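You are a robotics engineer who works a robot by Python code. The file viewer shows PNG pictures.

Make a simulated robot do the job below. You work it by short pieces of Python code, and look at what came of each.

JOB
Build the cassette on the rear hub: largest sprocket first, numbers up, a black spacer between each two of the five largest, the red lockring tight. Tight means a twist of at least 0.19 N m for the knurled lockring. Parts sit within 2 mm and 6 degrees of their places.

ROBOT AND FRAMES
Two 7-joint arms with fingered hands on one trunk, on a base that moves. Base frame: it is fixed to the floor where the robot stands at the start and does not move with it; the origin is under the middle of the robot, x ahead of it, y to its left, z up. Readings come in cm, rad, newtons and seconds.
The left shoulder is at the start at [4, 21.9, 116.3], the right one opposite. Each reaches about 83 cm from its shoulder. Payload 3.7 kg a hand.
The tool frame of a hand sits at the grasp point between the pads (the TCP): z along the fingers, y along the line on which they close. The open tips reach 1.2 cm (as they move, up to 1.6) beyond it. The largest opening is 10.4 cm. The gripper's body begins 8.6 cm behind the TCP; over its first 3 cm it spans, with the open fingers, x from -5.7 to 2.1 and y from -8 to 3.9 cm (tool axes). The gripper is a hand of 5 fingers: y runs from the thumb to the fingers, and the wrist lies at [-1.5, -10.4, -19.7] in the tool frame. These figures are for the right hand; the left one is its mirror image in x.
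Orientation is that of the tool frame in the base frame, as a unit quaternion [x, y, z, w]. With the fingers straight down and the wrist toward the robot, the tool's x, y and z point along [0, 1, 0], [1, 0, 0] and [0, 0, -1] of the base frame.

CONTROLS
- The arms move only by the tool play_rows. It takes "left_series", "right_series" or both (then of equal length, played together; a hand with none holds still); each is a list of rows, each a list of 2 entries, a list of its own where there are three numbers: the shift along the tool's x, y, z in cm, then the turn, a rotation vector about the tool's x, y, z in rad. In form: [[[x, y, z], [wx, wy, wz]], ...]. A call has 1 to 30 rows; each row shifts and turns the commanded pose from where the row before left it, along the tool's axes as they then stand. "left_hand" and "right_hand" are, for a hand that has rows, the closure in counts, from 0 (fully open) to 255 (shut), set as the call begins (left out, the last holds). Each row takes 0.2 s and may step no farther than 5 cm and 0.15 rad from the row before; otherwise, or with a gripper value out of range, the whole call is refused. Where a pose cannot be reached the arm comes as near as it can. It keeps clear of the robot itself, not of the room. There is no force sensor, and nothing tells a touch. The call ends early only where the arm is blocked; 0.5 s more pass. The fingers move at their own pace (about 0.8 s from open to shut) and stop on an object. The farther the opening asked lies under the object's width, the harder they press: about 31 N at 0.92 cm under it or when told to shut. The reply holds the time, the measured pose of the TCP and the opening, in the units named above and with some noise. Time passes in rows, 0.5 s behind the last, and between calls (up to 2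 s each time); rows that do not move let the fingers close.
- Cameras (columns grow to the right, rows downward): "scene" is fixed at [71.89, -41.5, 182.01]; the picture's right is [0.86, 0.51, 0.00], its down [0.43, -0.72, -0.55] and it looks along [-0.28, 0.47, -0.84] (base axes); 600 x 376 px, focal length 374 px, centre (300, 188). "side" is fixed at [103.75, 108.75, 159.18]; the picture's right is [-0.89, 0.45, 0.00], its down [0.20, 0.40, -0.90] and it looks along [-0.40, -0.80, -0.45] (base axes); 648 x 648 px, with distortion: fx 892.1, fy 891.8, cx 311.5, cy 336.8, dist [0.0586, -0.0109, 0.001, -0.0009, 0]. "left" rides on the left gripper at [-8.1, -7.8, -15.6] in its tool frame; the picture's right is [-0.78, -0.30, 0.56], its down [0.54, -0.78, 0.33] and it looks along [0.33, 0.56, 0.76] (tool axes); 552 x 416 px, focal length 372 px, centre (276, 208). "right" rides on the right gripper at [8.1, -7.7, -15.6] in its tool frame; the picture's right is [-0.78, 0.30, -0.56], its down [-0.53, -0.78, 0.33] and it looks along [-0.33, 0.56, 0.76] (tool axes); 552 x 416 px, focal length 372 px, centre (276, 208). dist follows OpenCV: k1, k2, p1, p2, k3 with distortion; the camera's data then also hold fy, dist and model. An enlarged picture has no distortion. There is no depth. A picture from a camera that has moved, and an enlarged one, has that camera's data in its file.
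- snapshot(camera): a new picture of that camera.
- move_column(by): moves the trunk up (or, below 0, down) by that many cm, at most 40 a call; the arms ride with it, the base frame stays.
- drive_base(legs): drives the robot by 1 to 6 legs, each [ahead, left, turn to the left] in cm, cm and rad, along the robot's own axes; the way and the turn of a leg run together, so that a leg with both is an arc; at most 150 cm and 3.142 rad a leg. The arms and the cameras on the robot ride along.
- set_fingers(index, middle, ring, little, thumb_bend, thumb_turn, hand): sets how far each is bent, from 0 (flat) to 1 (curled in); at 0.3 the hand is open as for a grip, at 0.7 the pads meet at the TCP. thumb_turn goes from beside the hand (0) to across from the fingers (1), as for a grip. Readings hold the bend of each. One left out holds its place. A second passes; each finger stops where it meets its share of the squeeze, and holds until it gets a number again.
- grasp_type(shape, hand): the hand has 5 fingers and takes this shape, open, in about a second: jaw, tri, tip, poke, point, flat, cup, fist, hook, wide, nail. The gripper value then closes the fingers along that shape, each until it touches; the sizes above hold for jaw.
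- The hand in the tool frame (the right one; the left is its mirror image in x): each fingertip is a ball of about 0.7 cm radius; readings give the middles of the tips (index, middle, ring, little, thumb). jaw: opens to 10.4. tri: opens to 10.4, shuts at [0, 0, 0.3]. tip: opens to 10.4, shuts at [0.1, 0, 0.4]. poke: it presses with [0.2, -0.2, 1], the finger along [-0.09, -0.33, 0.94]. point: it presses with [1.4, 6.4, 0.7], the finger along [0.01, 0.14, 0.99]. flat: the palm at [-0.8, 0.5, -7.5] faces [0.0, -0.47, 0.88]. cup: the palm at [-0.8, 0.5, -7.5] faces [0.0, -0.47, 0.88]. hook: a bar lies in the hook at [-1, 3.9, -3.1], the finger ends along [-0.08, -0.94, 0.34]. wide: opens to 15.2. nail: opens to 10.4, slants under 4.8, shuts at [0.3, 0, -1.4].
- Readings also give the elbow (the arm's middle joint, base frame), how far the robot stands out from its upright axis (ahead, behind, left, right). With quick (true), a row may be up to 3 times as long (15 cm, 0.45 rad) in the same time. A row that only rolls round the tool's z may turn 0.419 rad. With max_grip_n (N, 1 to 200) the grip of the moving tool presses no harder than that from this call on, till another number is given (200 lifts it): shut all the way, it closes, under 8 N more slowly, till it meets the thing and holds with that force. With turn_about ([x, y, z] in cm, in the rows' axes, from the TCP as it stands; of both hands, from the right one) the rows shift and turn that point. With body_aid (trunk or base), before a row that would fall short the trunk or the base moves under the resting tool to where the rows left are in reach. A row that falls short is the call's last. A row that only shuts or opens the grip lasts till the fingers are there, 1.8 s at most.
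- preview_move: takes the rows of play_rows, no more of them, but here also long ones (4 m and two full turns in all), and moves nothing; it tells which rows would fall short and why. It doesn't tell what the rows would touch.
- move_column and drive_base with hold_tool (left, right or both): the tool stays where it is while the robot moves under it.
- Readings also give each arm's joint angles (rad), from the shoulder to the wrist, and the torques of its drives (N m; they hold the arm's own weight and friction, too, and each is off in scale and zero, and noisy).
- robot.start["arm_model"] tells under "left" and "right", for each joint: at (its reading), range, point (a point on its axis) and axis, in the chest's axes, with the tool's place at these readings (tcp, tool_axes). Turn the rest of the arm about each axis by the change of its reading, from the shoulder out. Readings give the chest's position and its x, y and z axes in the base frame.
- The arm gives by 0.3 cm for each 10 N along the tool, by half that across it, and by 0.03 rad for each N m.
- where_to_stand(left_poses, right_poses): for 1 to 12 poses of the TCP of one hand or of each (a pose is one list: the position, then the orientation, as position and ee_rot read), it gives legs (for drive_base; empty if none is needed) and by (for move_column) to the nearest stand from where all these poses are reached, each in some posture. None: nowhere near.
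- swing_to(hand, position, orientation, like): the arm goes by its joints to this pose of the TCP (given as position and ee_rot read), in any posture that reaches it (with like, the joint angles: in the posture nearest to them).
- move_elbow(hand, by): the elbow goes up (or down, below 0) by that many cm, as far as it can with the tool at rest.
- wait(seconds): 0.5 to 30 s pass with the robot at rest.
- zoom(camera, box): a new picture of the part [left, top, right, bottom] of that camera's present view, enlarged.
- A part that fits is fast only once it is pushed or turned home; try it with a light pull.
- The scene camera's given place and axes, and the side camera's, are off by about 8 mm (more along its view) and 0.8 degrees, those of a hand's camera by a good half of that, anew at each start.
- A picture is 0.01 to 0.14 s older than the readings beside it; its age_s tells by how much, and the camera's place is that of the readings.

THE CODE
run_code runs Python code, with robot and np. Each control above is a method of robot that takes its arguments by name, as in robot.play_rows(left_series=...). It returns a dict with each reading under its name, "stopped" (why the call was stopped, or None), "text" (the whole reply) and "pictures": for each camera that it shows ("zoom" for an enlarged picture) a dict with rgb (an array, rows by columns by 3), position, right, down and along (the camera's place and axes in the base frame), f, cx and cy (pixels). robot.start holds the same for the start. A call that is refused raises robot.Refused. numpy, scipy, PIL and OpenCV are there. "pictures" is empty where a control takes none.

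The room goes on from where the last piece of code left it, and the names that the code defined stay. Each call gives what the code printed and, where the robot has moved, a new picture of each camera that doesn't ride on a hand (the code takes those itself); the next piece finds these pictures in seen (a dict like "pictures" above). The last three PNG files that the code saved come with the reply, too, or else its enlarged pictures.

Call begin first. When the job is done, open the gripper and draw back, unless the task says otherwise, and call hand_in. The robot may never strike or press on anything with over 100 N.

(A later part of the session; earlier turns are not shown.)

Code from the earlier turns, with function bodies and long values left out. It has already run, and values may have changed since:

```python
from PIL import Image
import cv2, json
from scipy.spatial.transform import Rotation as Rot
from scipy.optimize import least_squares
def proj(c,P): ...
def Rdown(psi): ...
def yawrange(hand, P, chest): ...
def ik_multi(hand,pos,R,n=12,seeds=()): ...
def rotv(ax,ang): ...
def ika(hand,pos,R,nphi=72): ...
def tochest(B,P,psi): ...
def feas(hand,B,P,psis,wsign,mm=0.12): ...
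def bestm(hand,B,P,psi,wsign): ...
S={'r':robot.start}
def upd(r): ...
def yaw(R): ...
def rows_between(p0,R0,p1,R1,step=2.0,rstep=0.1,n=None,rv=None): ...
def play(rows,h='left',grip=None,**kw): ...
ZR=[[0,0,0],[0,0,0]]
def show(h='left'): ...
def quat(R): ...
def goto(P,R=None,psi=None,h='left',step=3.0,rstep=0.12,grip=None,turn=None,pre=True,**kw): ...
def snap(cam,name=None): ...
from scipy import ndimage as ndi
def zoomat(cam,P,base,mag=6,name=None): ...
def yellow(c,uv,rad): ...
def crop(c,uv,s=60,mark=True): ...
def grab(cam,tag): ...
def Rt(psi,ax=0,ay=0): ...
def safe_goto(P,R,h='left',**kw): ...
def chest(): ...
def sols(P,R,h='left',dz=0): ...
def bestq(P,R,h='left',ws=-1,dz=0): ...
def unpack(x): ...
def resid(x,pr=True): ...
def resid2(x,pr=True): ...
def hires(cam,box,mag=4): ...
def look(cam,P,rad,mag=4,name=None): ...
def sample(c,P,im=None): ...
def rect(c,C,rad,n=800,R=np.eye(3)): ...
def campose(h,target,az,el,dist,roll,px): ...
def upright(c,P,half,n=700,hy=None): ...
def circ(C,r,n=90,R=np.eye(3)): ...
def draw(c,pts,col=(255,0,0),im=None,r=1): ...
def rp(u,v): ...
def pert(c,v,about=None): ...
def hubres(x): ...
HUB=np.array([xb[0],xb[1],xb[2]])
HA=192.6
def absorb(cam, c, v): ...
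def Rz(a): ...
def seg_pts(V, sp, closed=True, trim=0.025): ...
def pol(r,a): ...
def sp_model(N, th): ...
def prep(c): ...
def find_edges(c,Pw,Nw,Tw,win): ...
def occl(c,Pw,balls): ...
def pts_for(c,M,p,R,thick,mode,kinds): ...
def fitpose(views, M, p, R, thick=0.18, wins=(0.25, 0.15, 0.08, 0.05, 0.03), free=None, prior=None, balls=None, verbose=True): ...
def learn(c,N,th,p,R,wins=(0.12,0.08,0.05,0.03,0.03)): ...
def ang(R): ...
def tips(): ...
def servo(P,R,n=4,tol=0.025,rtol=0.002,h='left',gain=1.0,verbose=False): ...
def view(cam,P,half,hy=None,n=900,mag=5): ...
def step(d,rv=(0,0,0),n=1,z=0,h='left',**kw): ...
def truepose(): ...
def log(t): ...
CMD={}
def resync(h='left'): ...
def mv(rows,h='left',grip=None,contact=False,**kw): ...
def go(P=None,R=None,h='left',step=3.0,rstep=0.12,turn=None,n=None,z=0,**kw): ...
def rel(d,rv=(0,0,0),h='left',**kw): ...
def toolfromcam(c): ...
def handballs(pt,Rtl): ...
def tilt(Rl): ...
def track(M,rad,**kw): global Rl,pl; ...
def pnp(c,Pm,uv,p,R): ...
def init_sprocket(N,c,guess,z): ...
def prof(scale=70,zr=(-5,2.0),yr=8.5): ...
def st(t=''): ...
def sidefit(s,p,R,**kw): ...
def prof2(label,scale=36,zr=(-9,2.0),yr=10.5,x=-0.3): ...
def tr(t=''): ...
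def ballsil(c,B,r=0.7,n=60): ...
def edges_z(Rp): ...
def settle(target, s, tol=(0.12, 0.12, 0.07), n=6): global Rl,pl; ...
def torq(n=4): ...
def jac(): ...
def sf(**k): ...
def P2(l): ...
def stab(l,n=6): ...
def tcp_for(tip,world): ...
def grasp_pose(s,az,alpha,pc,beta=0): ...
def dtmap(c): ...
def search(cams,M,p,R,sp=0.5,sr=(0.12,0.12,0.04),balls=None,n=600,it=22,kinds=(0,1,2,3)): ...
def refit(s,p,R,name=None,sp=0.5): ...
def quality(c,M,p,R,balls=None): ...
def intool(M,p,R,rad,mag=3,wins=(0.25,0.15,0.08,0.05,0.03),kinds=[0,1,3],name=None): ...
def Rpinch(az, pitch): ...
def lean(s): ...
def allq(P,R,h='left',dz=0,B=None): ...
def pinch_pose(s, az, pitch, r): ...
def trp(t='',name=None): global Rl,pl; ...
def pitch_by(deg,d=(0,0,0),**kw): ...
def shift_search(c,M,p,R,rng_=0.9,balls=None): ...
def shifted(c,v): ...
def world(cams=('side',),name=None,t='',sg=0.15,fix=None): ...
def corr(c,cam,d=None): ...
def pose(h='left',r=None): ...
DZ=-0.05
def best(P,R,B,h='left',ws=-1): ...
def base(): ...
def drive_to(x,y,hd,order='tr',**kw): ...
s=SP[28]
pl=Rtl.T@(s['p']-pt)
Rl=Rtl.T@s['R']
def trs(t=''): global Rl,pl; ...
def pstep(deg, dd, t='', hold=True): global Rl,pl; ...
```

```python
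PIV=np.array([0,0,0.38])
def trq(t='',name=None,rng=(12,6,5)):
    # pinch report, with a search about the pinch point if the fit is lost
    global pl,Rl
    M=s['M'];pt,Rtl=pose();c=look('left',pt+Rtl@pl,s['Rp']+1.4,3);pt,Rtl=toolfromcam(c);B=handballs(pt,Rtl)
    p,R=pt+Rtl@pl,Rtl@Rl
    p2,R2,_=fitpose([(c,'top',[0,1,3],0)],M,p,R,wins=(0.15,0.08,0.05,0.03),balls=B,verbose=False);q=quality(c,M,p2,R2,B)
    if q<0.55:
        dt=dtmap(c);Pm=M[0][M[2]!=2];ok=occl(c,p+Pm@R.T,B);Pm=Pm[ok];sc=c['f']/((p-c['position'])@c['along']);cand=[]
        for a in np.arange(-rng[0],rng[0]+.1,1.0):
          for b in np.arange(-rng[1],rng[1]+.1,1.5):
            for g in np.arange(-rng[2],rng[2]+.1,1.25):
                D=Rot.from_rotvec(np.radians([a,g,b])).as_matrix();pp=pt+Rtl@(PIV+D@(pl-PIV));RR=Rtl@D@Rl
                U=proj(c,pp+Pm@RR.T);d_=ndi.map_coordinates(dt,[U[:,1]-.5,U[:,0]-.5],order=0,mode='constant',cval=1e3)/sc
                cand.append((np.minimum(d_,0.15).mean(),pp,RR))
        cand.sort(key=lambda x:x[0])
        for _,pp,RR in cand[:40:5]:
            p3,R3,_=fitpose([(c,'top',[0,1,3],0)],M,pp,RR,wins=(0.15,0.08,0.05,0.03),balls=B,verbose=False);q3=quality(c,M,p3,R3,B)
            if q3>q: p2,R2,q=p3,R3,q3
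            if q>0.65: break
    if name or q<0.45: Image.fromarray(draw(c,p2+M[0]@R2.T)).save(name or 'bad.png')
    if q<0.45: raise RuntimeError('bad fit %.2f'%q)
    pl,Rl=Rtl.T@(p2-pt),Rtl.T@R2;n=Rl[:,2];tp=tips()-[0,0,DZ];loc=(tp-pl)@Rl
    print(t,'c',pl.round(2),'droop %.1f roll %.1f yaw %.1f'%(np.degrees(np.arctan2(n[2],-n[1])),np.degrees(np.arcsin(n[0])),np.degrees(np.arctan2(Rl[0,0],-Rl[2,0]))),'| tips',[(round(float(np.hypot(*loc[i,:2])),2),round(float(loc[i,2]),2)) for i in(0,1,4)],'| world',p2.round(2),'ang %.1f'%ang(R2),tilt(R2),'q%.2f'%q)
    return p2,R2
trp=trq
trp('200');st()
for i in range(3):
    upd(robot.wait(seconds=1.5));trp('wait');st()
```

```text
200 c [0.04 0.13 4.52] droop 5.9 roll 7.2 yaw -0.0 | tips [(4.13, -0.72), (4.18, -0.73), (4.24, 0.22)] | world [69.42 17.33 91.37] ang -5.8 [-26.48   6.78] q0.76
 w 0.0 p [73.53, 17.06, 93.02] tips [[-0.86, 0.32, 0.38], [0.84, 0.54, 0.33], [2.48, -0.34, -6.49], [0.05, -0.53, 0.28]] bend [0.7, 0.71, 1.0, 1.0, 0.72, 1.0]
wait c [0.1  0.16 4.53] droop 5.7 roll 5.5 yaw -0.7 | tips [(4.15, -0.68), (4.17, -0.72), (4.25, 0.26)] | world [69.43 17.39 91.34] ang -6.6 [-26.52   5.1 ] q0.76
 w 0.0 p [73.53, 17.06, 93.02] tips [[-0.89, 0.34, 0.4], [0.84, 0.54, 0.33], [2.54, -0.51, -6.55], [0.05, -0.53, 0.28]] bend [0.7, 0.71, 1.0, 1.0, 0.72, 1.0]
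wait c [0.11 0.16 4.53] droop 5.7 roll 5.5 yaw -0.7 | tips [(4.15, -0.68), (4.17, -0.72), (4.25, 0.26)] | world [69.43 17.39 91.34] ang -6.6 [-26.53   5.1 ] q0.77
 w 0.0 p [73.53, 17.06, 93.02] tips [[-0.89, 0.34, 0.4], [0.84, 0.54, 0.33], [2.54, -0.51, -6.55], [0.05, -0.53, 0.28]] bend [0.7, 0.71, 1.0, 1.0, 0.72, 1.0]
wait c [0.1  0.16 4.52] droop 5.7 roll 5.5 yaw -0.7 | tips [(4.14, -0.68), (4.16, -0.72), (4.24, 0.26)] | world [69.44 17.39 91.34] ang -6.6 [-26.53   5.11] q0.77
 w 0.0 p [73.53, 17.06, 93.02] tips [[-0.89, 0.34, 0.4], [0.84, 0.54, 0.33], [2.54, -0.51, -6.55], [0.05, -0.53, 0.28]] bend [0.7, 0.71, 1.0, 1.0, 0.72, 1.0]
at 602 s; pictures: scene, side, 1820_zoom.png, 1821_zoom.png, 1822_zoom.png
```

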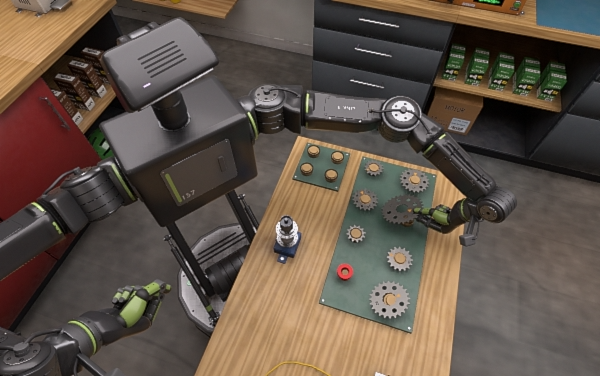

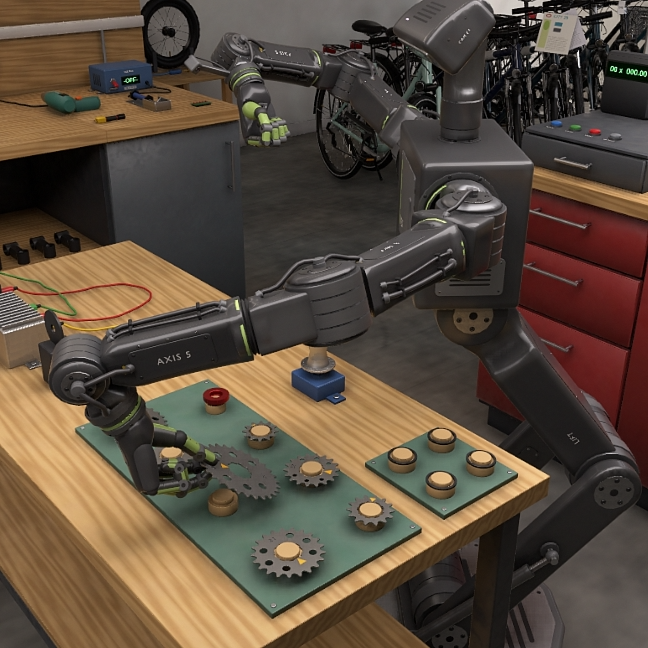

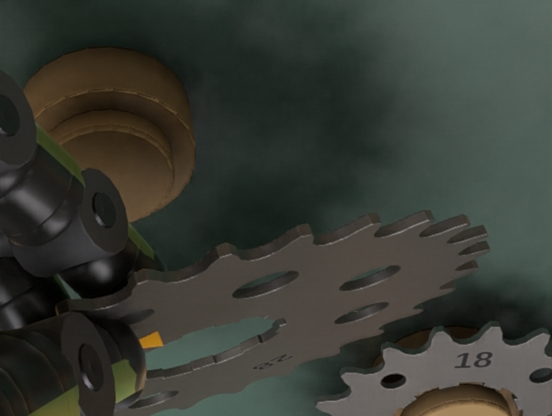

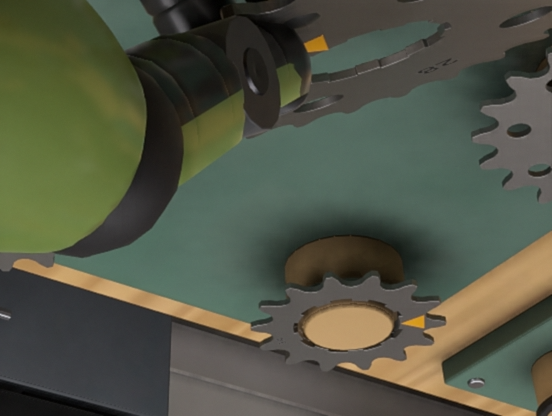

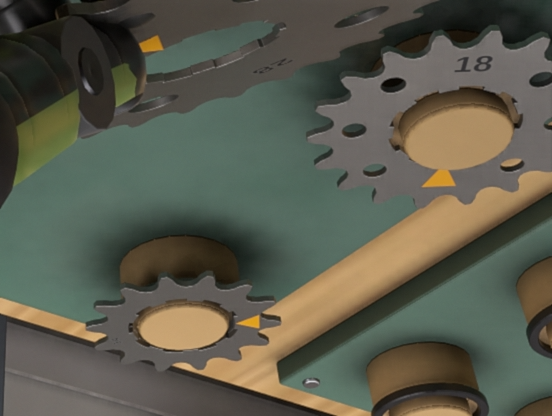

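```python
def Wp(rel_):  # chest-relative xy -> world
    b=base();v=Rz(np.degrees(b[2]))@np.array([rel_[0],rel_[1],0.]);return np.array([b[0]+v[0],b[1]+v[1],rel_[2]])
def chain(poses,h='left',q0=None,maxd=0.45):
    # best continuous posture chain (max of the least margin)
    q0=np.array(S['r'][h+'_joint angles']) if q0 is None else q0
    Qp=q0[None];val=np.array([9.]);hist=[]
    for P,R in poses:
        Q,El,mg=sols(P,R,h);k=El[:,2]>100 if len(Q) else np.zeros(0,bool);Q,mg=Q[k],mg[k]
        if not len(Q): return None,len(hist)
        D=np.abs(Q[:,None]-Qp[None]).max(2);V=np.where(D<maxd,val[None]-D*0.01,-9);j=V.argmax(1);v=np.minimum(V.max(1),mg)
        if v.max()<-1: return None,len(hist)
        hist.append((Q,j,mg));Qp,val=Q,v
    i=val.argmax();out=[]
    for Q,j,mg in hist[::-1]: out.append((Q[i],mg[i]));i=j[i]
    return out[::-1],val.max()
def interp(keys,n=8):
    keys=np.array(keys,float);o=[]
    for a,b in zip(keys[:-1],keys[1:]):
        for t in np.arange(1,n+1)/n: k=a+(b-a)*t;o.append((k[:3],Rpinch(k[3],k[4])))
    return o
hd=np.degrees(base()[2])
keys=[[73.5,17,93.3,175,22],[70,15,100,175,30],[64,10,104,165,42],[62,0,104,100,48],[60,-10,104,40,45],[60,-20,104,0,30],[62,-28,106,-34,10],[62,-28,107,-34,-5]]
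o,v=chain(interp(keys));print(v)
if o: 
    for q,m in o[7::8]: print(q.round(2),round(m,2))
print(Wp([48.7,-2.4,108]),hd)
```

```text
0.19015493442747805
[ 2.09  1.05 -2.29  1.27  2.06 -1.76  0.45] 0.24
[ 2.36  1.15 -2.28  1.76  1.99 -1.69  0.67] 0.29
[ 2.23  0.82 -2.09  1.92  1.97 -1.51 -0.02] 0.47
[ 2.    0.55 -1.76  1.96  1.84 -1.59 -0.65] 0.42
[ 1.84  0.29 -1.61  1.96  1.48 -1.71 -1.07] 0.3
[ 1.79  0.32 -1.65  2.09  1.   -1.5  -1.49] 0.43
[ 1.7   0.32 -1.69  2.19  0.62 -1.61 -1.39] 0.32
[ 61.48363733 -29.98638077 108.        ] -24.694480970138482
at 602 s; pictures: none, as the robot has not moved
```

```python
def rows_for(poses,h='left',step=2.0,rstep=0.08,n=None):
    p0,R0=CMD[h][:2];rows=[]
    for P,R in poses: rows+=rows_between(p0,R0,np.array(P,float),R,step,rstep,n=n);p0,R0=np.array(P,float),R
    return rows
def prev(poses,h='left'):
    r=robot.preview_move(**{h+'_series':rows_for(poses,h,n=1)});print(r['text'][:700]);return r
resync('left')
prev(interp(keys,4))
mv(rows_for(interp(keys[:3],5),step=1.5,rstep=0.06));show();trp('up')
```

```text
every row is in reach
left fingertips at the last pose, as now bent (base frame): [[63.0, -27.7, 106.3], [61.9, -29.1, 106.2], [55.3, -26.6, 106.6], [54.2, -27.4, 106.7], [62.2, -28.4, 107.3]]
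left p [ 63.92   9.96 103.98] yaw -14.55 z [-0.7228  0.1856 -0.6657] w 0.0 q [ 1.91  1.22 -1.71  1.77  1.86 -1.86  0.76] elb [ 54.  32. 120.]
up c [0.12 0.12 4.54] droop 5.2 roll 5.5 yaw -0.9 | tips [(4.16, -0.68), (4.18, -0.72), (4.25, 0.26)] | world [ 60.75  10.8  100.81] ang -15.8 [-39.01  15.73] q0.78
at 606 s; pictures: scene, side, 1828_zoom.png, 1829_zoom.png, 1830_zoom.png
```

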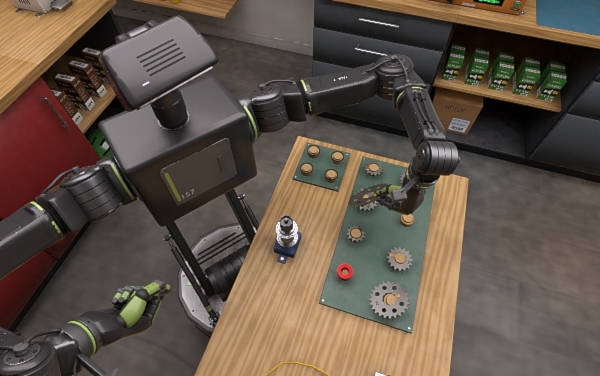

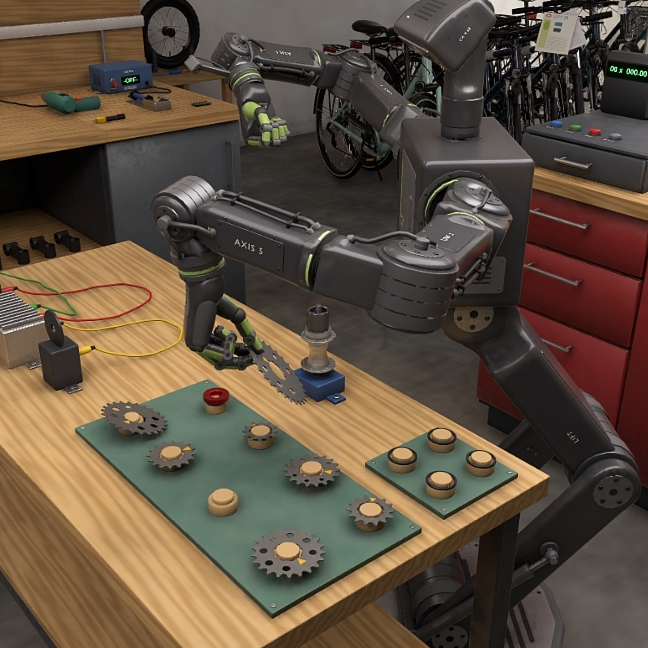

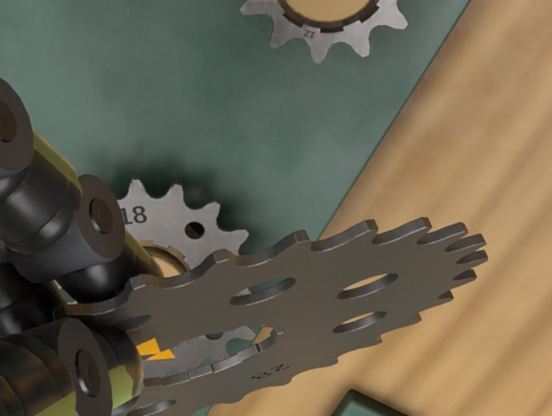

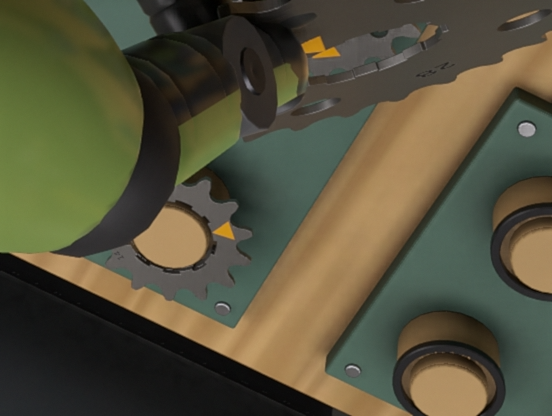

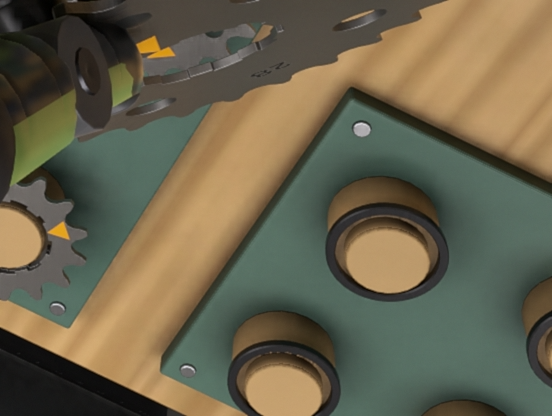

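```python
keys=[[64,10,104,165,42],[62,0,106,100,48],[60,-10,107,40,45],[60,-20,108,0,30],[62,-27,109,-34,10],[62,-27,110,-34,-3]]
prev(interp(keys,5))
mv(rows_for(interp(keys[:3],5),step=1.5,rstep=0.08));show();trp('t1')
mv(rows_for(interp(keys[2:],5),step=1.5,rstep=0.08));show();trp('t2',name='a.png')
```

```text
every row is in reach
left fingertips at the last pose, as now bent (base frame): [[62.8, -26.6, 109.3], [61.8, -28.1, 109.2], [55.2, -25.6, 109.8], [54.1, -26.3, 109.9], [62.1, -27.4, 110.3]]
left p [ 59.97 -10.16 106.96] yaw -140.17 z [ 0.5414  0.4564 -0.7061] w 0.0 q [ 1.9   0.55 -1.54  1.92  1.82 -1.77 -0.64] elb [ 61.  13. 125.]
t1 c [0.12 0.03 4.56] droop 3.2 roll 5.1 yaw -1.0 | tips [(4.19, -0.63), (4.3, -0.68), (4.31, 0.47)] | world [ 62.48  -8.22 103.7 ] ang -141.5 [36.01 23.19] q0.69
left p [ 61.98 -27.15 110.02] yaw -38.69 z [ 0.8263 -0.5604  0.0568] w 0.0 q [ 1.93  0.33 -1.76  2.21  0.82 -1.49 -1.31] elb [ 60.   7. 126.]
t2 c [0.1  0.05 4.54] droop 3.5 roll 5.0 yaw -1.1 | tips [(4.17, -0.62), (4.29, -0.68), (4.3, 0.47)] | world [ 65.7  -29.78 110.19] ang 144.7 [-2.52 -4.1 ] q0.67
at 619 s; pictures: scene, side, a.png
```

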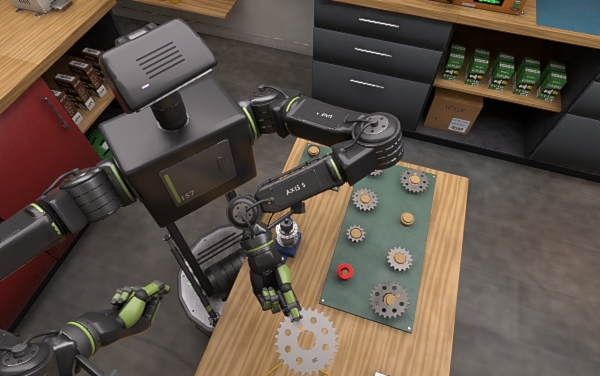

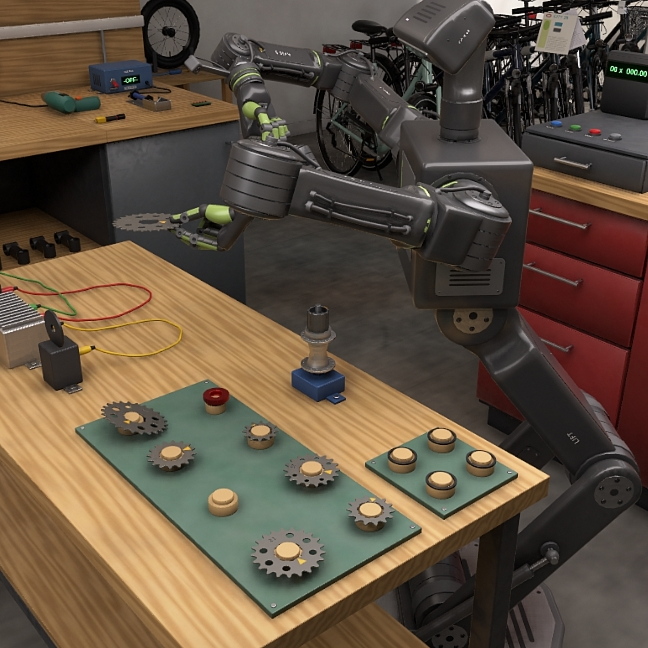

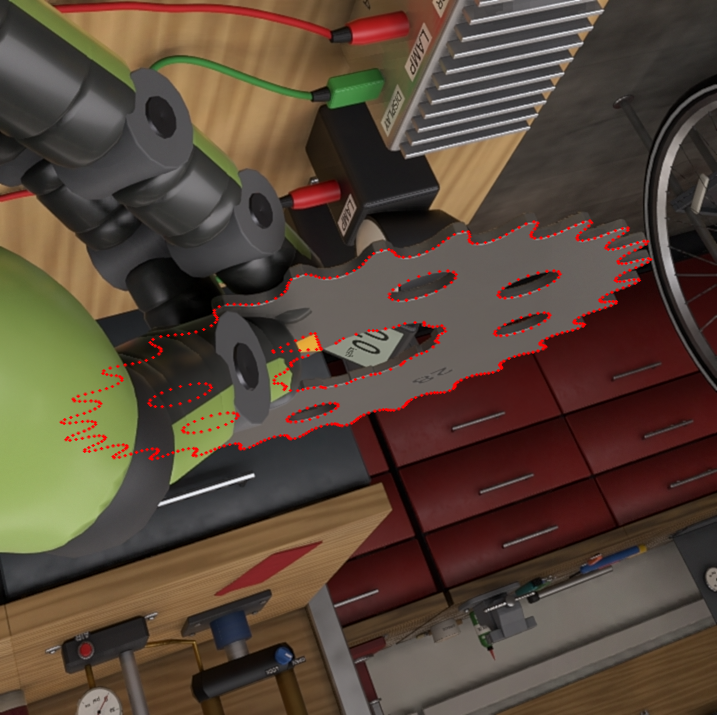

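```python
def tool_for(Pd,a=None):
    R=Rz(HA if a is None else a)@Rl.T;return np.array(Pd,float)-R@pl,R
res=[]
for x in(-10,-6,-2):
  for y in(-32,-26,-20):
    for hd_ in(0.2,0.35,0.5):
      z=116.5;o=[best(*tool_for([HUB[0],HUB[1],zz]),(x,y,hd_,z)) for zz in(108,100,96.6)]
      res.append((min(k[0] for k in o),(x,y,hd_,z),o[1][1],o[1][2]))
res.sort(key=lambda t:-t[0])
for r_ in res[:8]: print(r_)
B=(-6,-26,0.4,116.5);print(best(*tool_for([HUB[0],HUB[1],100]),B))
print('right now',S['r']['right_joint angles'])
for roll in range(0,360,30):
    P,R=campose('right',HUB,-60,88,28,roll,(276,150))
    o=[best(P,R,B,'right',ws) for ws in(-1,1)]
    print(roll,'tcp',P.round(0),'wrist',(P+R@[-1.5,-10.4,-19.7]).round(0),o)
```

```text
(0.63, (-10, -32, 0.5, 116.5), array([ 1.1 ,  0.31, -1.3 ,  1.85,  0.29, -1.33, -1.92]), array([  4.,   9., 103.]))
(0.58, (-10, -26, 0.5, 116.5), array([ 1.34,  0.18, -1.58,  1.82,  0.36, -1.36, -1.62]), array([  8.,  13., 109.]))
(0.54, (-10, -26, 0.35, 116.5), array([ 1.38,  0.35, -1.62,  1.94,  0.37, -1.44, -1.51]), array([ 11.,  15., 111.]))
(0.54, (-10, -20, 0.35, 116.5), array([ 1.53,  0.15, -1.78,  1.87,  0.47, -1.46, -1.31]), array([ 15.,  15., 115.]))
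(0.5, (-10, -32, 0.35, 116.5), array([ 1.03,  0.48, -1.21,  1.98,  0.25, -1.42, -1.89]), array([  6.,  11., 102.]))
(0.5, (-6, -26, 0.5, 116.5), array([ 1.33,  0.24, -1.6 ,  1.98,  0.34, -1.46, -1.55]), array([ 11.,  14., 109.]))
(0.49, (-10, -20, 0.2, 116.5), array([ 1.72,  0.25, -1.98,  1.99,  0.57, -1.45, -1.06]), array([ 19.,  14., 120.]))
(0.47, (-6, -32, 0.5, 116.5), array([ 1.08,  0.39, -1.31,  2.01,  0.27, -1.41, -1.87]), array([  6.,  11., 103.]))
(0.45, array([ 1.28,  0.34, -1.55,  2.06,  0.31, -1.53, -1.56]), array([ 13.,  15., 108.]))
right now [2.189, 1.162, -1.84, 1.827, -0.363, 1.592, -1.508]
0 tcp [ 49. -12. 109.] wrist [ 57.  -7. 130.] [(-1, None, None), (-1, None, None)]
30 tcp [ 46. -13. 109.] wrist [ 56. -13. 130.] [(0.22, array([ 1.93, -0.01, -2.25,  0.43,  2.59, -1.79, -0.17]), array([ 33., -31., 126.])), (0.08, array([ 1.95, -0.32,  2.4 ,  0.43,  1.  ,  1.86,  2.64]), array([ 30., -26., 126.]))]
60 tcp [ 43. -12. 110.] wrist [ 52. -16. 130.] [(0.49, array([ 2.01,  0.29, -1.99,  1.02,  2.37, -1.5 ,  0.6 ]), array([ 35., -41., 129.])), (0.47, array([ 1.97,  0.31, -1.9 ,  1.02, -0.85,  1.53, -2.51]), array([ 36., -41., 128.]))]
90 tcp [ 41.  -9. 110.] wrist [ 46. -18. 130.] [(0.65, array([ 2.04,  0.42, -1.9 ,  1.34,  2.21, -1.31,  1.32]), array([ 35., -45., 129.])), (0.66, array([ 2.04,  0.42, -1.9 ,  1.34, -0.93,  1.31, -1.82]), array([ 35., -45., 129.]))]
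120 tcp [ 40.  -6. 110.] wrist [ 41. -16. 130.] [(0.73, array([ 2.05,  0.42, -1.84,  1.51,  2.02, -1.24,  2.05]), array([ 35., -45., 130.])), (0.73, array([ 2.05,  0.42, -1.84,  1.51, -1.12,  1.24, -1.09]), array([ 35., -45., 130.]))]
150 tcp [ 41.  -3. 110.] wrist [ 38. -12. 130.] [(0.41, array([ 2.28,  0.21, -2.14,  1.5 ,  2.18, -1.05,  2.59]), array([ 31., -40., 136.])), (0.71, array([ 2.07,  0.3 , -1.82,  1.5 , -1.25,  1.28, -0.43]), array([ 34., -41., 131.]))]
180 tcp [ 43.  -1. 110.] wrist [ 36.  -7. 130.] [(0.07, array([ 2.43, -0.11, -2.45,  1.33,  2.54, -1.  ,  2.93]), array([ 24., -32., 139.])), (0.54, array([ 1.99,  0.15, -1.73,  1.33, -1.39,  1.46,  0.11]), array([ 34., -36., 129.]))]
210 tcp [ 47.  -0. 110.] wrist [ 38.  -2. 130.] [(0.34, array([ 1.91, -0.04, -1.65,  1.01,  1.65, -1.66, -2.66]), array([ 33., -30., 127.])), (0.36, array([ 1.95, -0.04, -1.72,  1.01, -1.42,  1.62,  0.48]), array([ 32., -30., 128.]))]
240 tcp [ 50.  -1. 110.] wrist [ 42.   2. 130.] [(0.09, array([ 1.83, -0.31, -1.55,  0.4 ,  1.48, -1.83, -2.48]), array([ 28., -23., 124.])), (0.09, array([ 1.83, -0.31, -1.55,  0.4 , -1.66,  1.83,  0.66]), array([ 28., -23., 124.]))]
270 tcp [ 52.  -3. 110.] wrist [ 47.   3. 130.] [(-1, None, None), (-1, None, None)]
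300 tcp [ 53.  -7. 110.] wrist [ 52.   2. 130.] [(-1, None, None), (-1, None, None)]
330 tcp [ 52. -10. 109.] wrist [ 56.  -2. 130.] [(-1, None, None), (-1, None, None)]
at 619 s; pictures: none, as the robot has not moved
```

```python
def handpts(P,R,h):
    sg=1 if h=='right' else -1
    L=[[0,0,-1.5,2.5],[-1.5,-0.5,-7,5],[-1.5,-4,-12,4.5],[-1.5,-10.4,-19.7,5],[8.1,-7.7,-15.6,3]]
    return [(P+R@[sg*x,y,z],r) for x,y,z,r in L]
def gap(A,B_): return min(np.linalg.norm(a-b)-ra-rb for a,ra in A for b,rb in B_)
LH=handpts(*tool_for([HUB[0],HUB[1],103]),'left')
res=[]
for az in(-110,-90,-70,-50):
 for el in(62,72):
  for roll in range(0,360,30):
    P,R=campose('right',HUB,az,el,30,roll,(276,170))
    m=best(P,R,B,'right',1);g=gap(handpts(P,R,'right'),LH)
    if m[0]>0.35 and g>6: res.append((round(g,1),az,el,roll,P.round(0),m))
res.sort(key=lambda t:-t[0])
for r_ in res[:14]: print(r_)
```

```text
(np.float64(9.2), -90, 62, 270, array([ 52., -12., 110.]), (0.49, array([ 2.02,  0.16, -2.  ,  0.81, -0.81,  1.51,  1.57]), array([ 34., -36., 129.])))
(np.float64(9.1), -90, 62, 300, array([ 51., -14., 109.]), (0.47, array([ 1.99,  0.2 , -2.09,  0.74, -0.62,  1.53,  1.93]), array([ 35., -38., 128.])))
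(np.float64(9.1), -50, 62, 240, array([ 52.,  -6., 111.]), (0.46, array([ 2.02,  0.07, -2.01,  0.74, -0.8 ,  1.55,  0.41]), array([ 33., -34., 130.])))
(np.float64(8.8), -70, 62, 240, array([ 52.,  -8., 111.]), (0.54, array([ 2.04,  0.15, -1.95,  0.92, -0.91,  1.46,  0.85]), array([ 34., -36., 130.])))
(np.float64(8.7), -90, 72, 240, array([ 51.,  -7., 112.]), (0.37, array([ 2.  , -0.02, -1.91,  0.72, -1.06,  1.64,  1.2 ]), array([ 32., -31., 129.])))
(np.float64(8.7), -70, 72, 240, array([ 51.,  -6., 112.]), (0.37, array([ 2.  , -0.03, -1.9 ,  0.71, -1.05,  1.64,  0.85]), array([ 32., -31., 129.])))
(np.float64(8.6), -110, 72, 240, array([ 50.,  -9., 112.]), (0.37, array([ 2.03, -0.03, -1.99,  0.73, -0.99,  1.62,  1.53]), array([ 32., -31., 130.])))
(np.float64(8.6), -110, 72, 270, array([ 50., -12., 111.]), (0.37, array([ 2.03, -0.02, -2.16,  0.61, -0.72,  1.64,  1.87]), array([ 32., -32., 129.])))
(np.float64(8.6), -50, 72, 240, array([ 51.,  -4., 112.]), (0.37, array([ 2.  , -0.03, -1.9 ,  0.71, -1.03,  1.64,  0.51]), array([ 32., -31., 129.])))
(np.float64(8.5), -90, 62, 240, array([ 51.,  -9., 111.]), (0.6, array([ 2.08,  0.2 , -1.95,  1.06, -0.97,  1.4 ,  1.27]), array([ 34., -38., 131.])))
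(np.float64(8.5), -90, 62, 330, array([ 49., -16., 108.]), (0.55, array([ 1.95,  0.36, -2.01,  0.89, -0.6 ,  1.45,  2.42]), array([ 36., -42., 127.])))
(np.float64(8.4), -90, 72, 330, array([ 49., -14., 109.]), (0.37, array([ 1.96,  0.13, -2.17,  0.6 , -0.52,  1.64,  2.41]), array([ 35., -35., 128.])))
(np.float64(8.2), -110, 62, 270, array([ 49., -13., 110.]), (0.6, array([ 2.05,  0.28, -1.94,  1.06, -0.94,  1.41,  2.05]), array([ 35., -40., 130.])))
(np.float64(8.0), -110, 72, 300, array([ 48., -14., 110.]), (0.45, array([ 2.03,  0.15, -2.11,  0.77, -0.68,  1.55,  2.36]), array([ 34., -36., 130.])))
at 619 s; pictures: none, as the robot has not moved
```

```python
upd(robot.drive_base(legs=[[-7,0,0]]));print(base())
drive_to(-6,-26,0.4,order='rt')
show();show('right');trp('drv')
print(allq(*tool_for([HUB[0],HUB[1],100])))
```

```text
[11.89  -4.35  -0.435]
base [ -4.97  -25.74    0.427] chest [-4.94, -25.99, 115.6]
left p [ 38.67  -5.82 110.08] yaw 15.55 z [0.9651 0.2556 0.0566] w 0.0 q [ 1.93  0.33 -1.76  2.21  0.83 -1.5  -1.31] elb [ 12.  15. 126.]
right p [ 29.63 -28.7  120.25] yaw 53.73 z [-0.874   0.4854 -0.0219] w 0.02 q [ 2.19  1.16 -1.84  1.83 -0.36  1.59 -1.51] elb [ 30. -65. 123.]
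drv c [0.09 0.05 4.54] droop 3.7 roll 4.9 yaw -1.2 | tips [(4.17, -0.63), (4.29, -0.69), (4.3, 0.46)] | world [ 43.19  -4.53 110.3 ] ang -166.3 [ 1.74 -4.63] q0.71
[(0.43, [1.3, 0.33, -1.55, 2.09, 0.32, -1.56, -1.56], [13.0, 15.0, 107.0]), (0.31, [2.0, 0.1, -2.21, 2.09, -2.55, 1.2, 2.28], [16.0, 9.0, 128.0])]
at 625 s; pictures: scene, side, 1850_zoom.png, 1851_zoom.png, 1852_zoom.png
```

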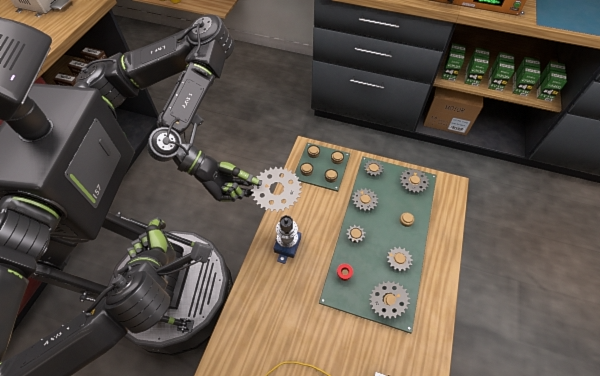

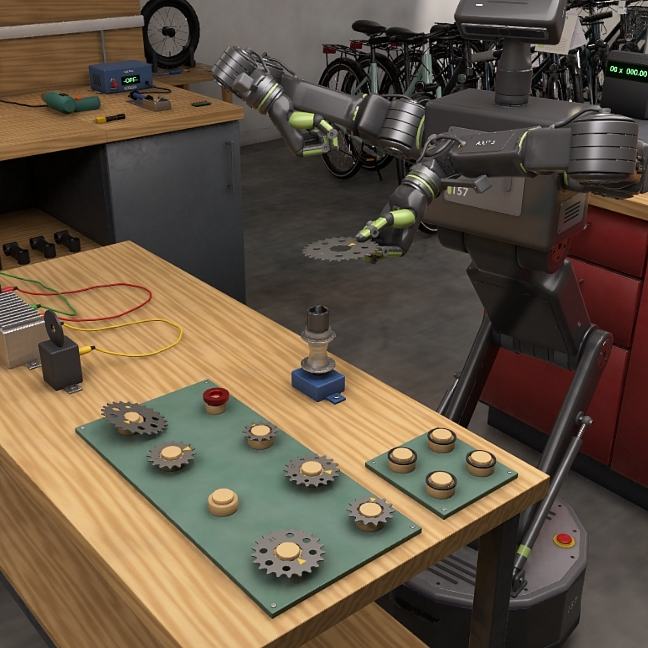

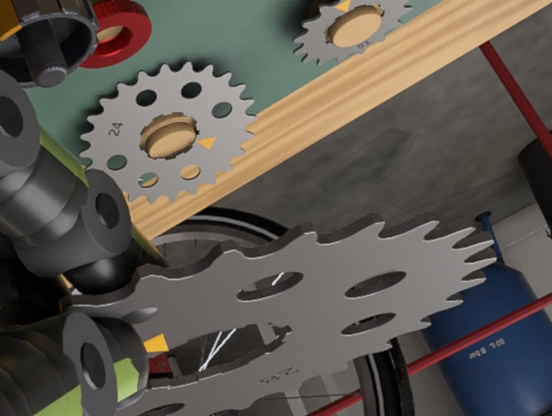

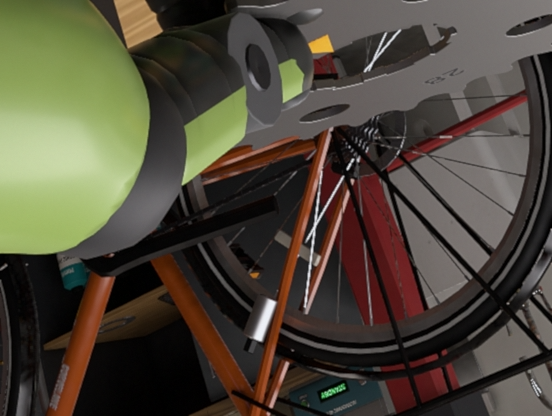

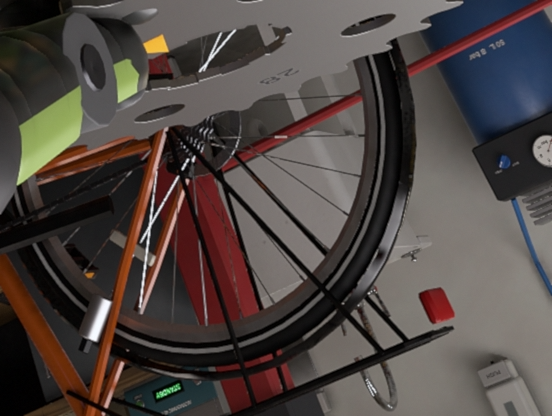

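```python
P,R=tool_for([HUB[0]-1,HUB[1]+8.5,108]);P2,R2=tool_for([HUB[0]-1,HUB[1]+8.5,102.6])
prev([(P,R),(P2,R2),tool_for([HUB[0],HUB[1],102.6]),tool_for([HUB[0],HUB[1],96.6])])
go(P,R,step=1.5,rstep=0.04);go(P2,R2,step=1.5);show();trp('beside')
Po,Ro=campose('right',HUB,-90,66,31,270,(276,170));print(Po,allq(Po,Ro,'right'))
Po2=Po+[0,-8,10];print(allq(Po2,Ro,'right'))
```

```text
every row is in reach
left fingertips at the last pose, as now bent (base frame): [[42.0, -6.2, 95.6], [42.3, -8.0, 95.5], [36.1, -11.1, 96.3], [35.9, -12.4, 96.5], [41.9, -7.0, 96.7]]
left p [ 40.87   1.29 102.29] yaw -39.43 z [0.967  0.2466 0.0637] w 0.0 q [ 1.73  0.56 -1.9   2.18  0.5  -1.25 -1.34] elb [  8.  21. 119.]
beside c [0.09 0.06 4.55] droop 3.8 roll 4.6 yaw -1.1 | tips [(4.18, -0.63), (4.3, -0.7), (4.31, 0.46)] | world [ 45.34   2.48 102.55] ang -167.3 [0.05 0.4 ] q0.74
[ 51.63731405 -11.45989946 111.15907729] [(0.42, [2.08, 0.13, -2.07, 0.79, 2.38, -1.58, -1.55], [34.0, -35.0, 130.0]), (0.42, [2.08, 0.13, -2.07, 0.79, -0.76, 1.58, 1.59], [34.0, -35.0, 130.0])]
[(0.26, [2.33, 0.22, -2.28, 0.8, 2.6, -1.74, -1.69], [32.0, -39.0, 136.0]), (0.27, [2.33, 0.22, -2.28, 0.8, -0.54, 1.74, 1.45], [32.0, -39.0, 136.0])]
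at 628 s; pictures: scene, side, 1859_zoom.png, 1860_zoom.png, 1861_zoom.png
```

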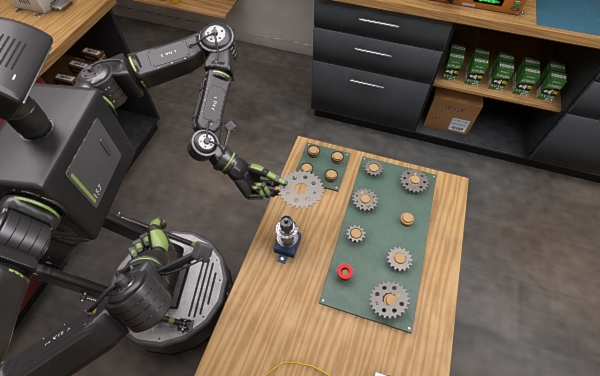

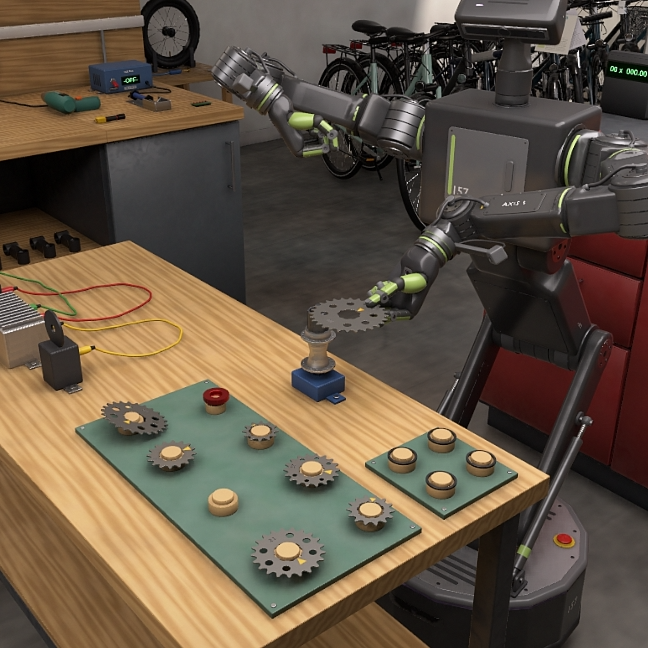

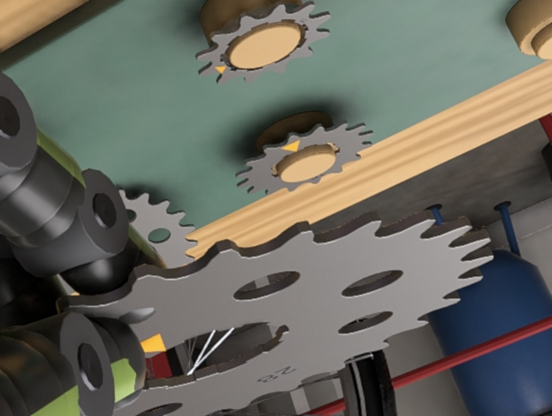

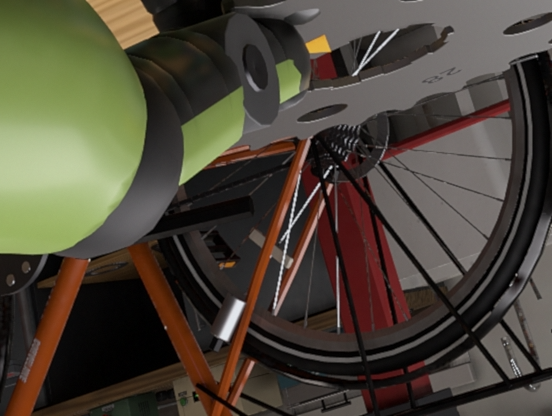

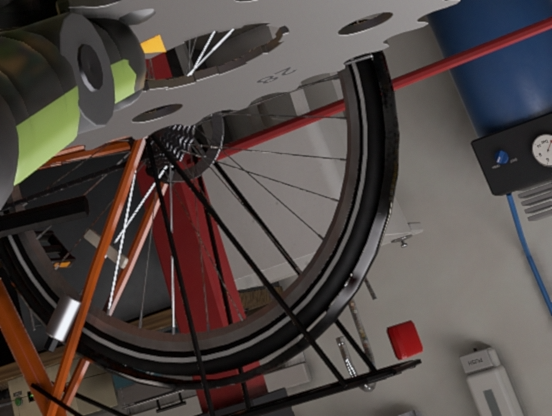

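```python
Po2=Po+[-3,-18,8];print(allq(Po2,Ro,'right'))
upd(robot.swing_to(hand='right',position=list(map(float,Po2)),orientation=list(quat(Ro)),like=[2.2,0.5,-2.1,1.1,-0.6,1.6,1.5]));resync('right');show('right')
go(Po,Ro,h='right',step=2);show('right')
c=snap('right','a.png')
c=look('right',HUB,3.2,6,'b.png')
Image.fromarray(rect(c,HUB,2.4,900)).save('c.png')
trp()
```

```text
[(0.34, [2.46, 0.61, -2.19, 1.31, 2.41, -1.66, -1.56], [31.0, -52.0, 136.0]), (0.34, [2.46, 0.61, -2.19, 1.31, -0.73, 1.66, 1.58], [31.0, -52.0, 136.0])]
right p [ 48.72 -29.47 119.15] yaw 143.64 z [ 0.4111 -0.2117 -0.8867] w 0.02 q [ 2.43  0.63 -2.13  1.31 -0.76  1.69  1.59] elb [ 31. -52. 135.]
right p [ 51.65 -11.39 111.34] yaw 143.90 z [ 0.403  -0.216  -0.8893] w 0.02 q [ 2.08  0.13 -2.07  0.79 -0.76  1.59  1.59] elb [ 34. -35. 130.]
 c [0.08 0.03 4.55] droop 3.8 roll 5.3 yaw -0.7 | tips [(4.17, -0.66), (4.3, -0.71), (4.26, 0.39)] | world [ 45.39   2.54 102.53] ang -166.9 [ 0.18 -0.22] q0.72
at 636 s; pictures: scene, side, a.png, b.png, c.png
```

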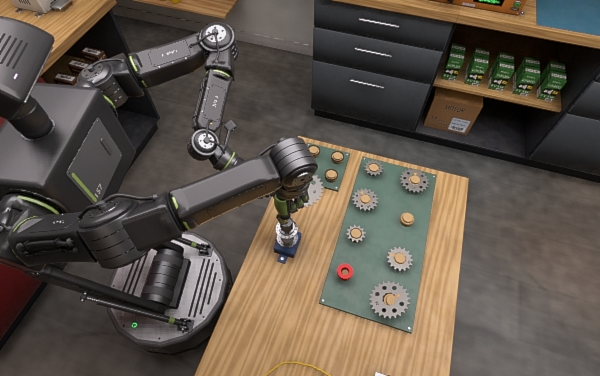

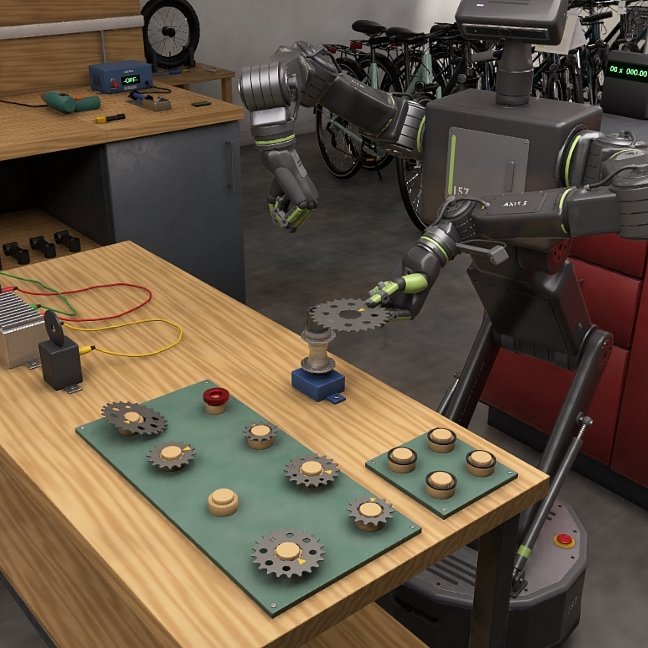

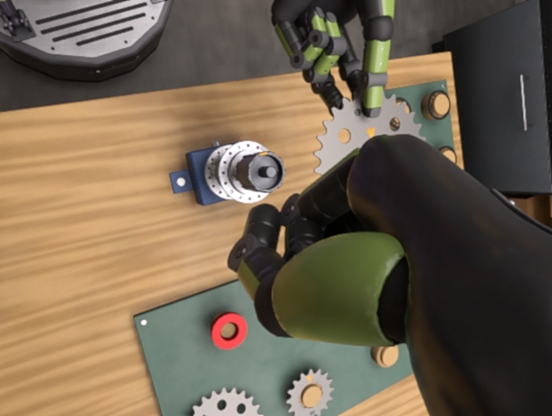

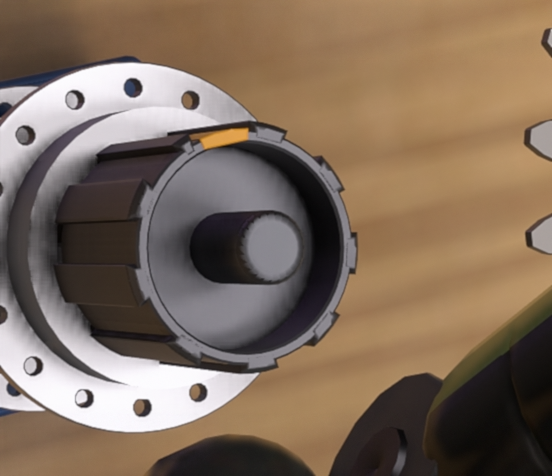

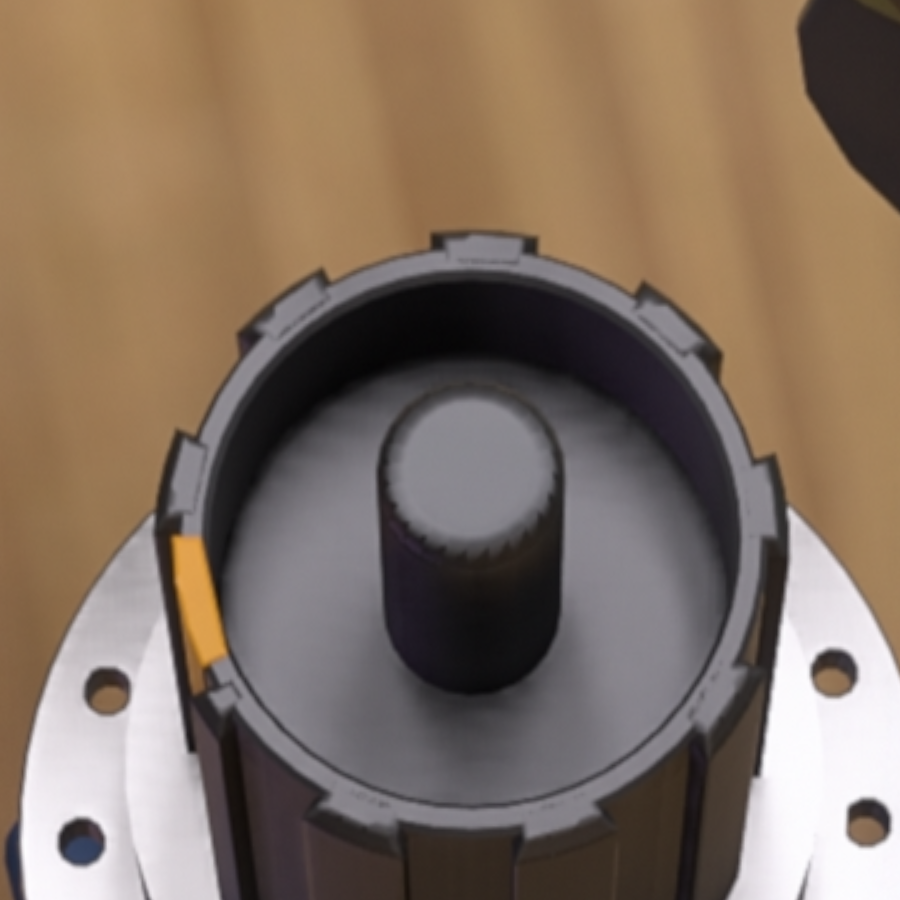

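```python
def arc(r,a0,a1,z,kind,sgn=1,da=4):
    a=np.radians(np.linspace(a0,a1,max(2,int(abs(a1-a0)/da)+1)));n=np.stack([np.cos(a),np.sin(a),0*a],1)
    return n*r+[0,0,z],n*sgn,np.full(len(a),kind)
def flank(a,r0,r1,z,kind,sgn):
    e=Rz(a);r=np.linspace(r0,r1,3);return r[:,None]*e[:,0]+[0,0,z],np.tile(e[:,1]*sgn,(3,1)),np.full(3,kind)
def cat(L): return tuple(np.concatenate([l[i] for l in L]) for i in range(3))
SPL=[(15,25)]+[(a-10,a+10) for a in range(55,336,40)]   # splines, from the yellow mark
L=[arc(1.42,0,356,0,0,-1)]
for i,(a0,a1) in enumerate(SPL):
    b0=SPL[(i+1)%9][0]+(360 if i==8 else 0)
    L+=[arc(1.73,a0+2,a1-2,-0.12,1),arc(1.6,a1+3,b0-3,0,1),flank(a0,1.65,1.71,-0.12,4,-1),flank(a1,1.65,1.71,-0.12,4,1)]
L+=[arc(2.85,0,356,95.4-HUB[2],2,1,3)]
HM=cat(L)
def hubfit(c,free=(0,1,2,5),kinds=(0,1,2,4),wins=(0.3,0.15,0.08,0.04,0.03),x0=None,vis=None,name=None,sig=None):
    R0=Rz(HA);x=np.zeros(6) if x0 is None else x0.copy();free=list(free)
    v=c['position']-HUB;v[2]=0;v/=np.linalg.norm(v);rad=(HM[0]@R0.T)[:,:2];rad=rad/np.linalg.norm(rad,axis=1)[:,None];fc=rad@v[:2]
    K=HM[2];sel=np.isin(K,kinds)&np.where(K==0,True,np.where(K==2,np.abs(fc)<0.75,fc<-0.35))
    if vis is not None: sel&=vis(HUB+HM[0]@R0.T)
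    P,N=HM[0][sel],HM[1][sel];T=np.cross([0,0,1],N);wk=np.where(K[sel]==4,3.,1.)
    def pr(x): R=Rot.from_rotvec(x[3:]).as_matrix()@R0;return HUB+x[:3]+P@R.T,R
    for win in wins:
      for rep in range(2):
        Pw,R=pr(x);e,n,w,sc=find_edges(c,Pw,N@R.T,T@R.T,win);w=w*wk
        def res(y,raw=False):
            z=x.copy();z[free]=y;d=((proj(c,pr(z)[0])-e)*n).sum(1)/sc
            if raw: return d[w>0]
            u=d/(0.35*win);return np.r_[np.sqrt(w)*np.sign(u)*np.sqrt(np.log1p(u*u))*0.35*win/0.04,z[3:5]/0.01,z[:3]/(sig or 1.0)]
        o=least_squares(res,x[free],method='lm');d=res(o.x,True);x[free]=o.x
    if name: Image.fromarray(cv2.resize(draw(c,pr(x)[0]),None,fx=2,fy=2,interpolation=cv2.INTER_CUBIC)).save(name)
    return x,len(d),float(np.median(np.abs(d)))
c=look('right',HUB+[0,0,-1.5],3.6,6)
x,n_,md=hubfit(c,x0=np.array([0.1,-0.45,0,0,0,0]),wins=(0.15,0.08,0.04,0.03),name='a.png');print(x[:3].round(3),np.degrees(x[3:]).round(2),n_,md)
x,n_,md=hubfit(c,free=range(6),x0=x,wins=(0.08,0.04,0.03),name='a.png');print(x[:3].round(3),np.degrees(x[3:]).round(2),n_,md)
```

```text
[ 0.108 -0.254 -0.575] [ 0.    0.   -0.17] 193 0.005430142662558019
[ 0.105 -0.245 -0.593] [-0.1  -0.05 -0.27] 195 0.0053090959847666205
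at 636 s; pictures: a.png
```

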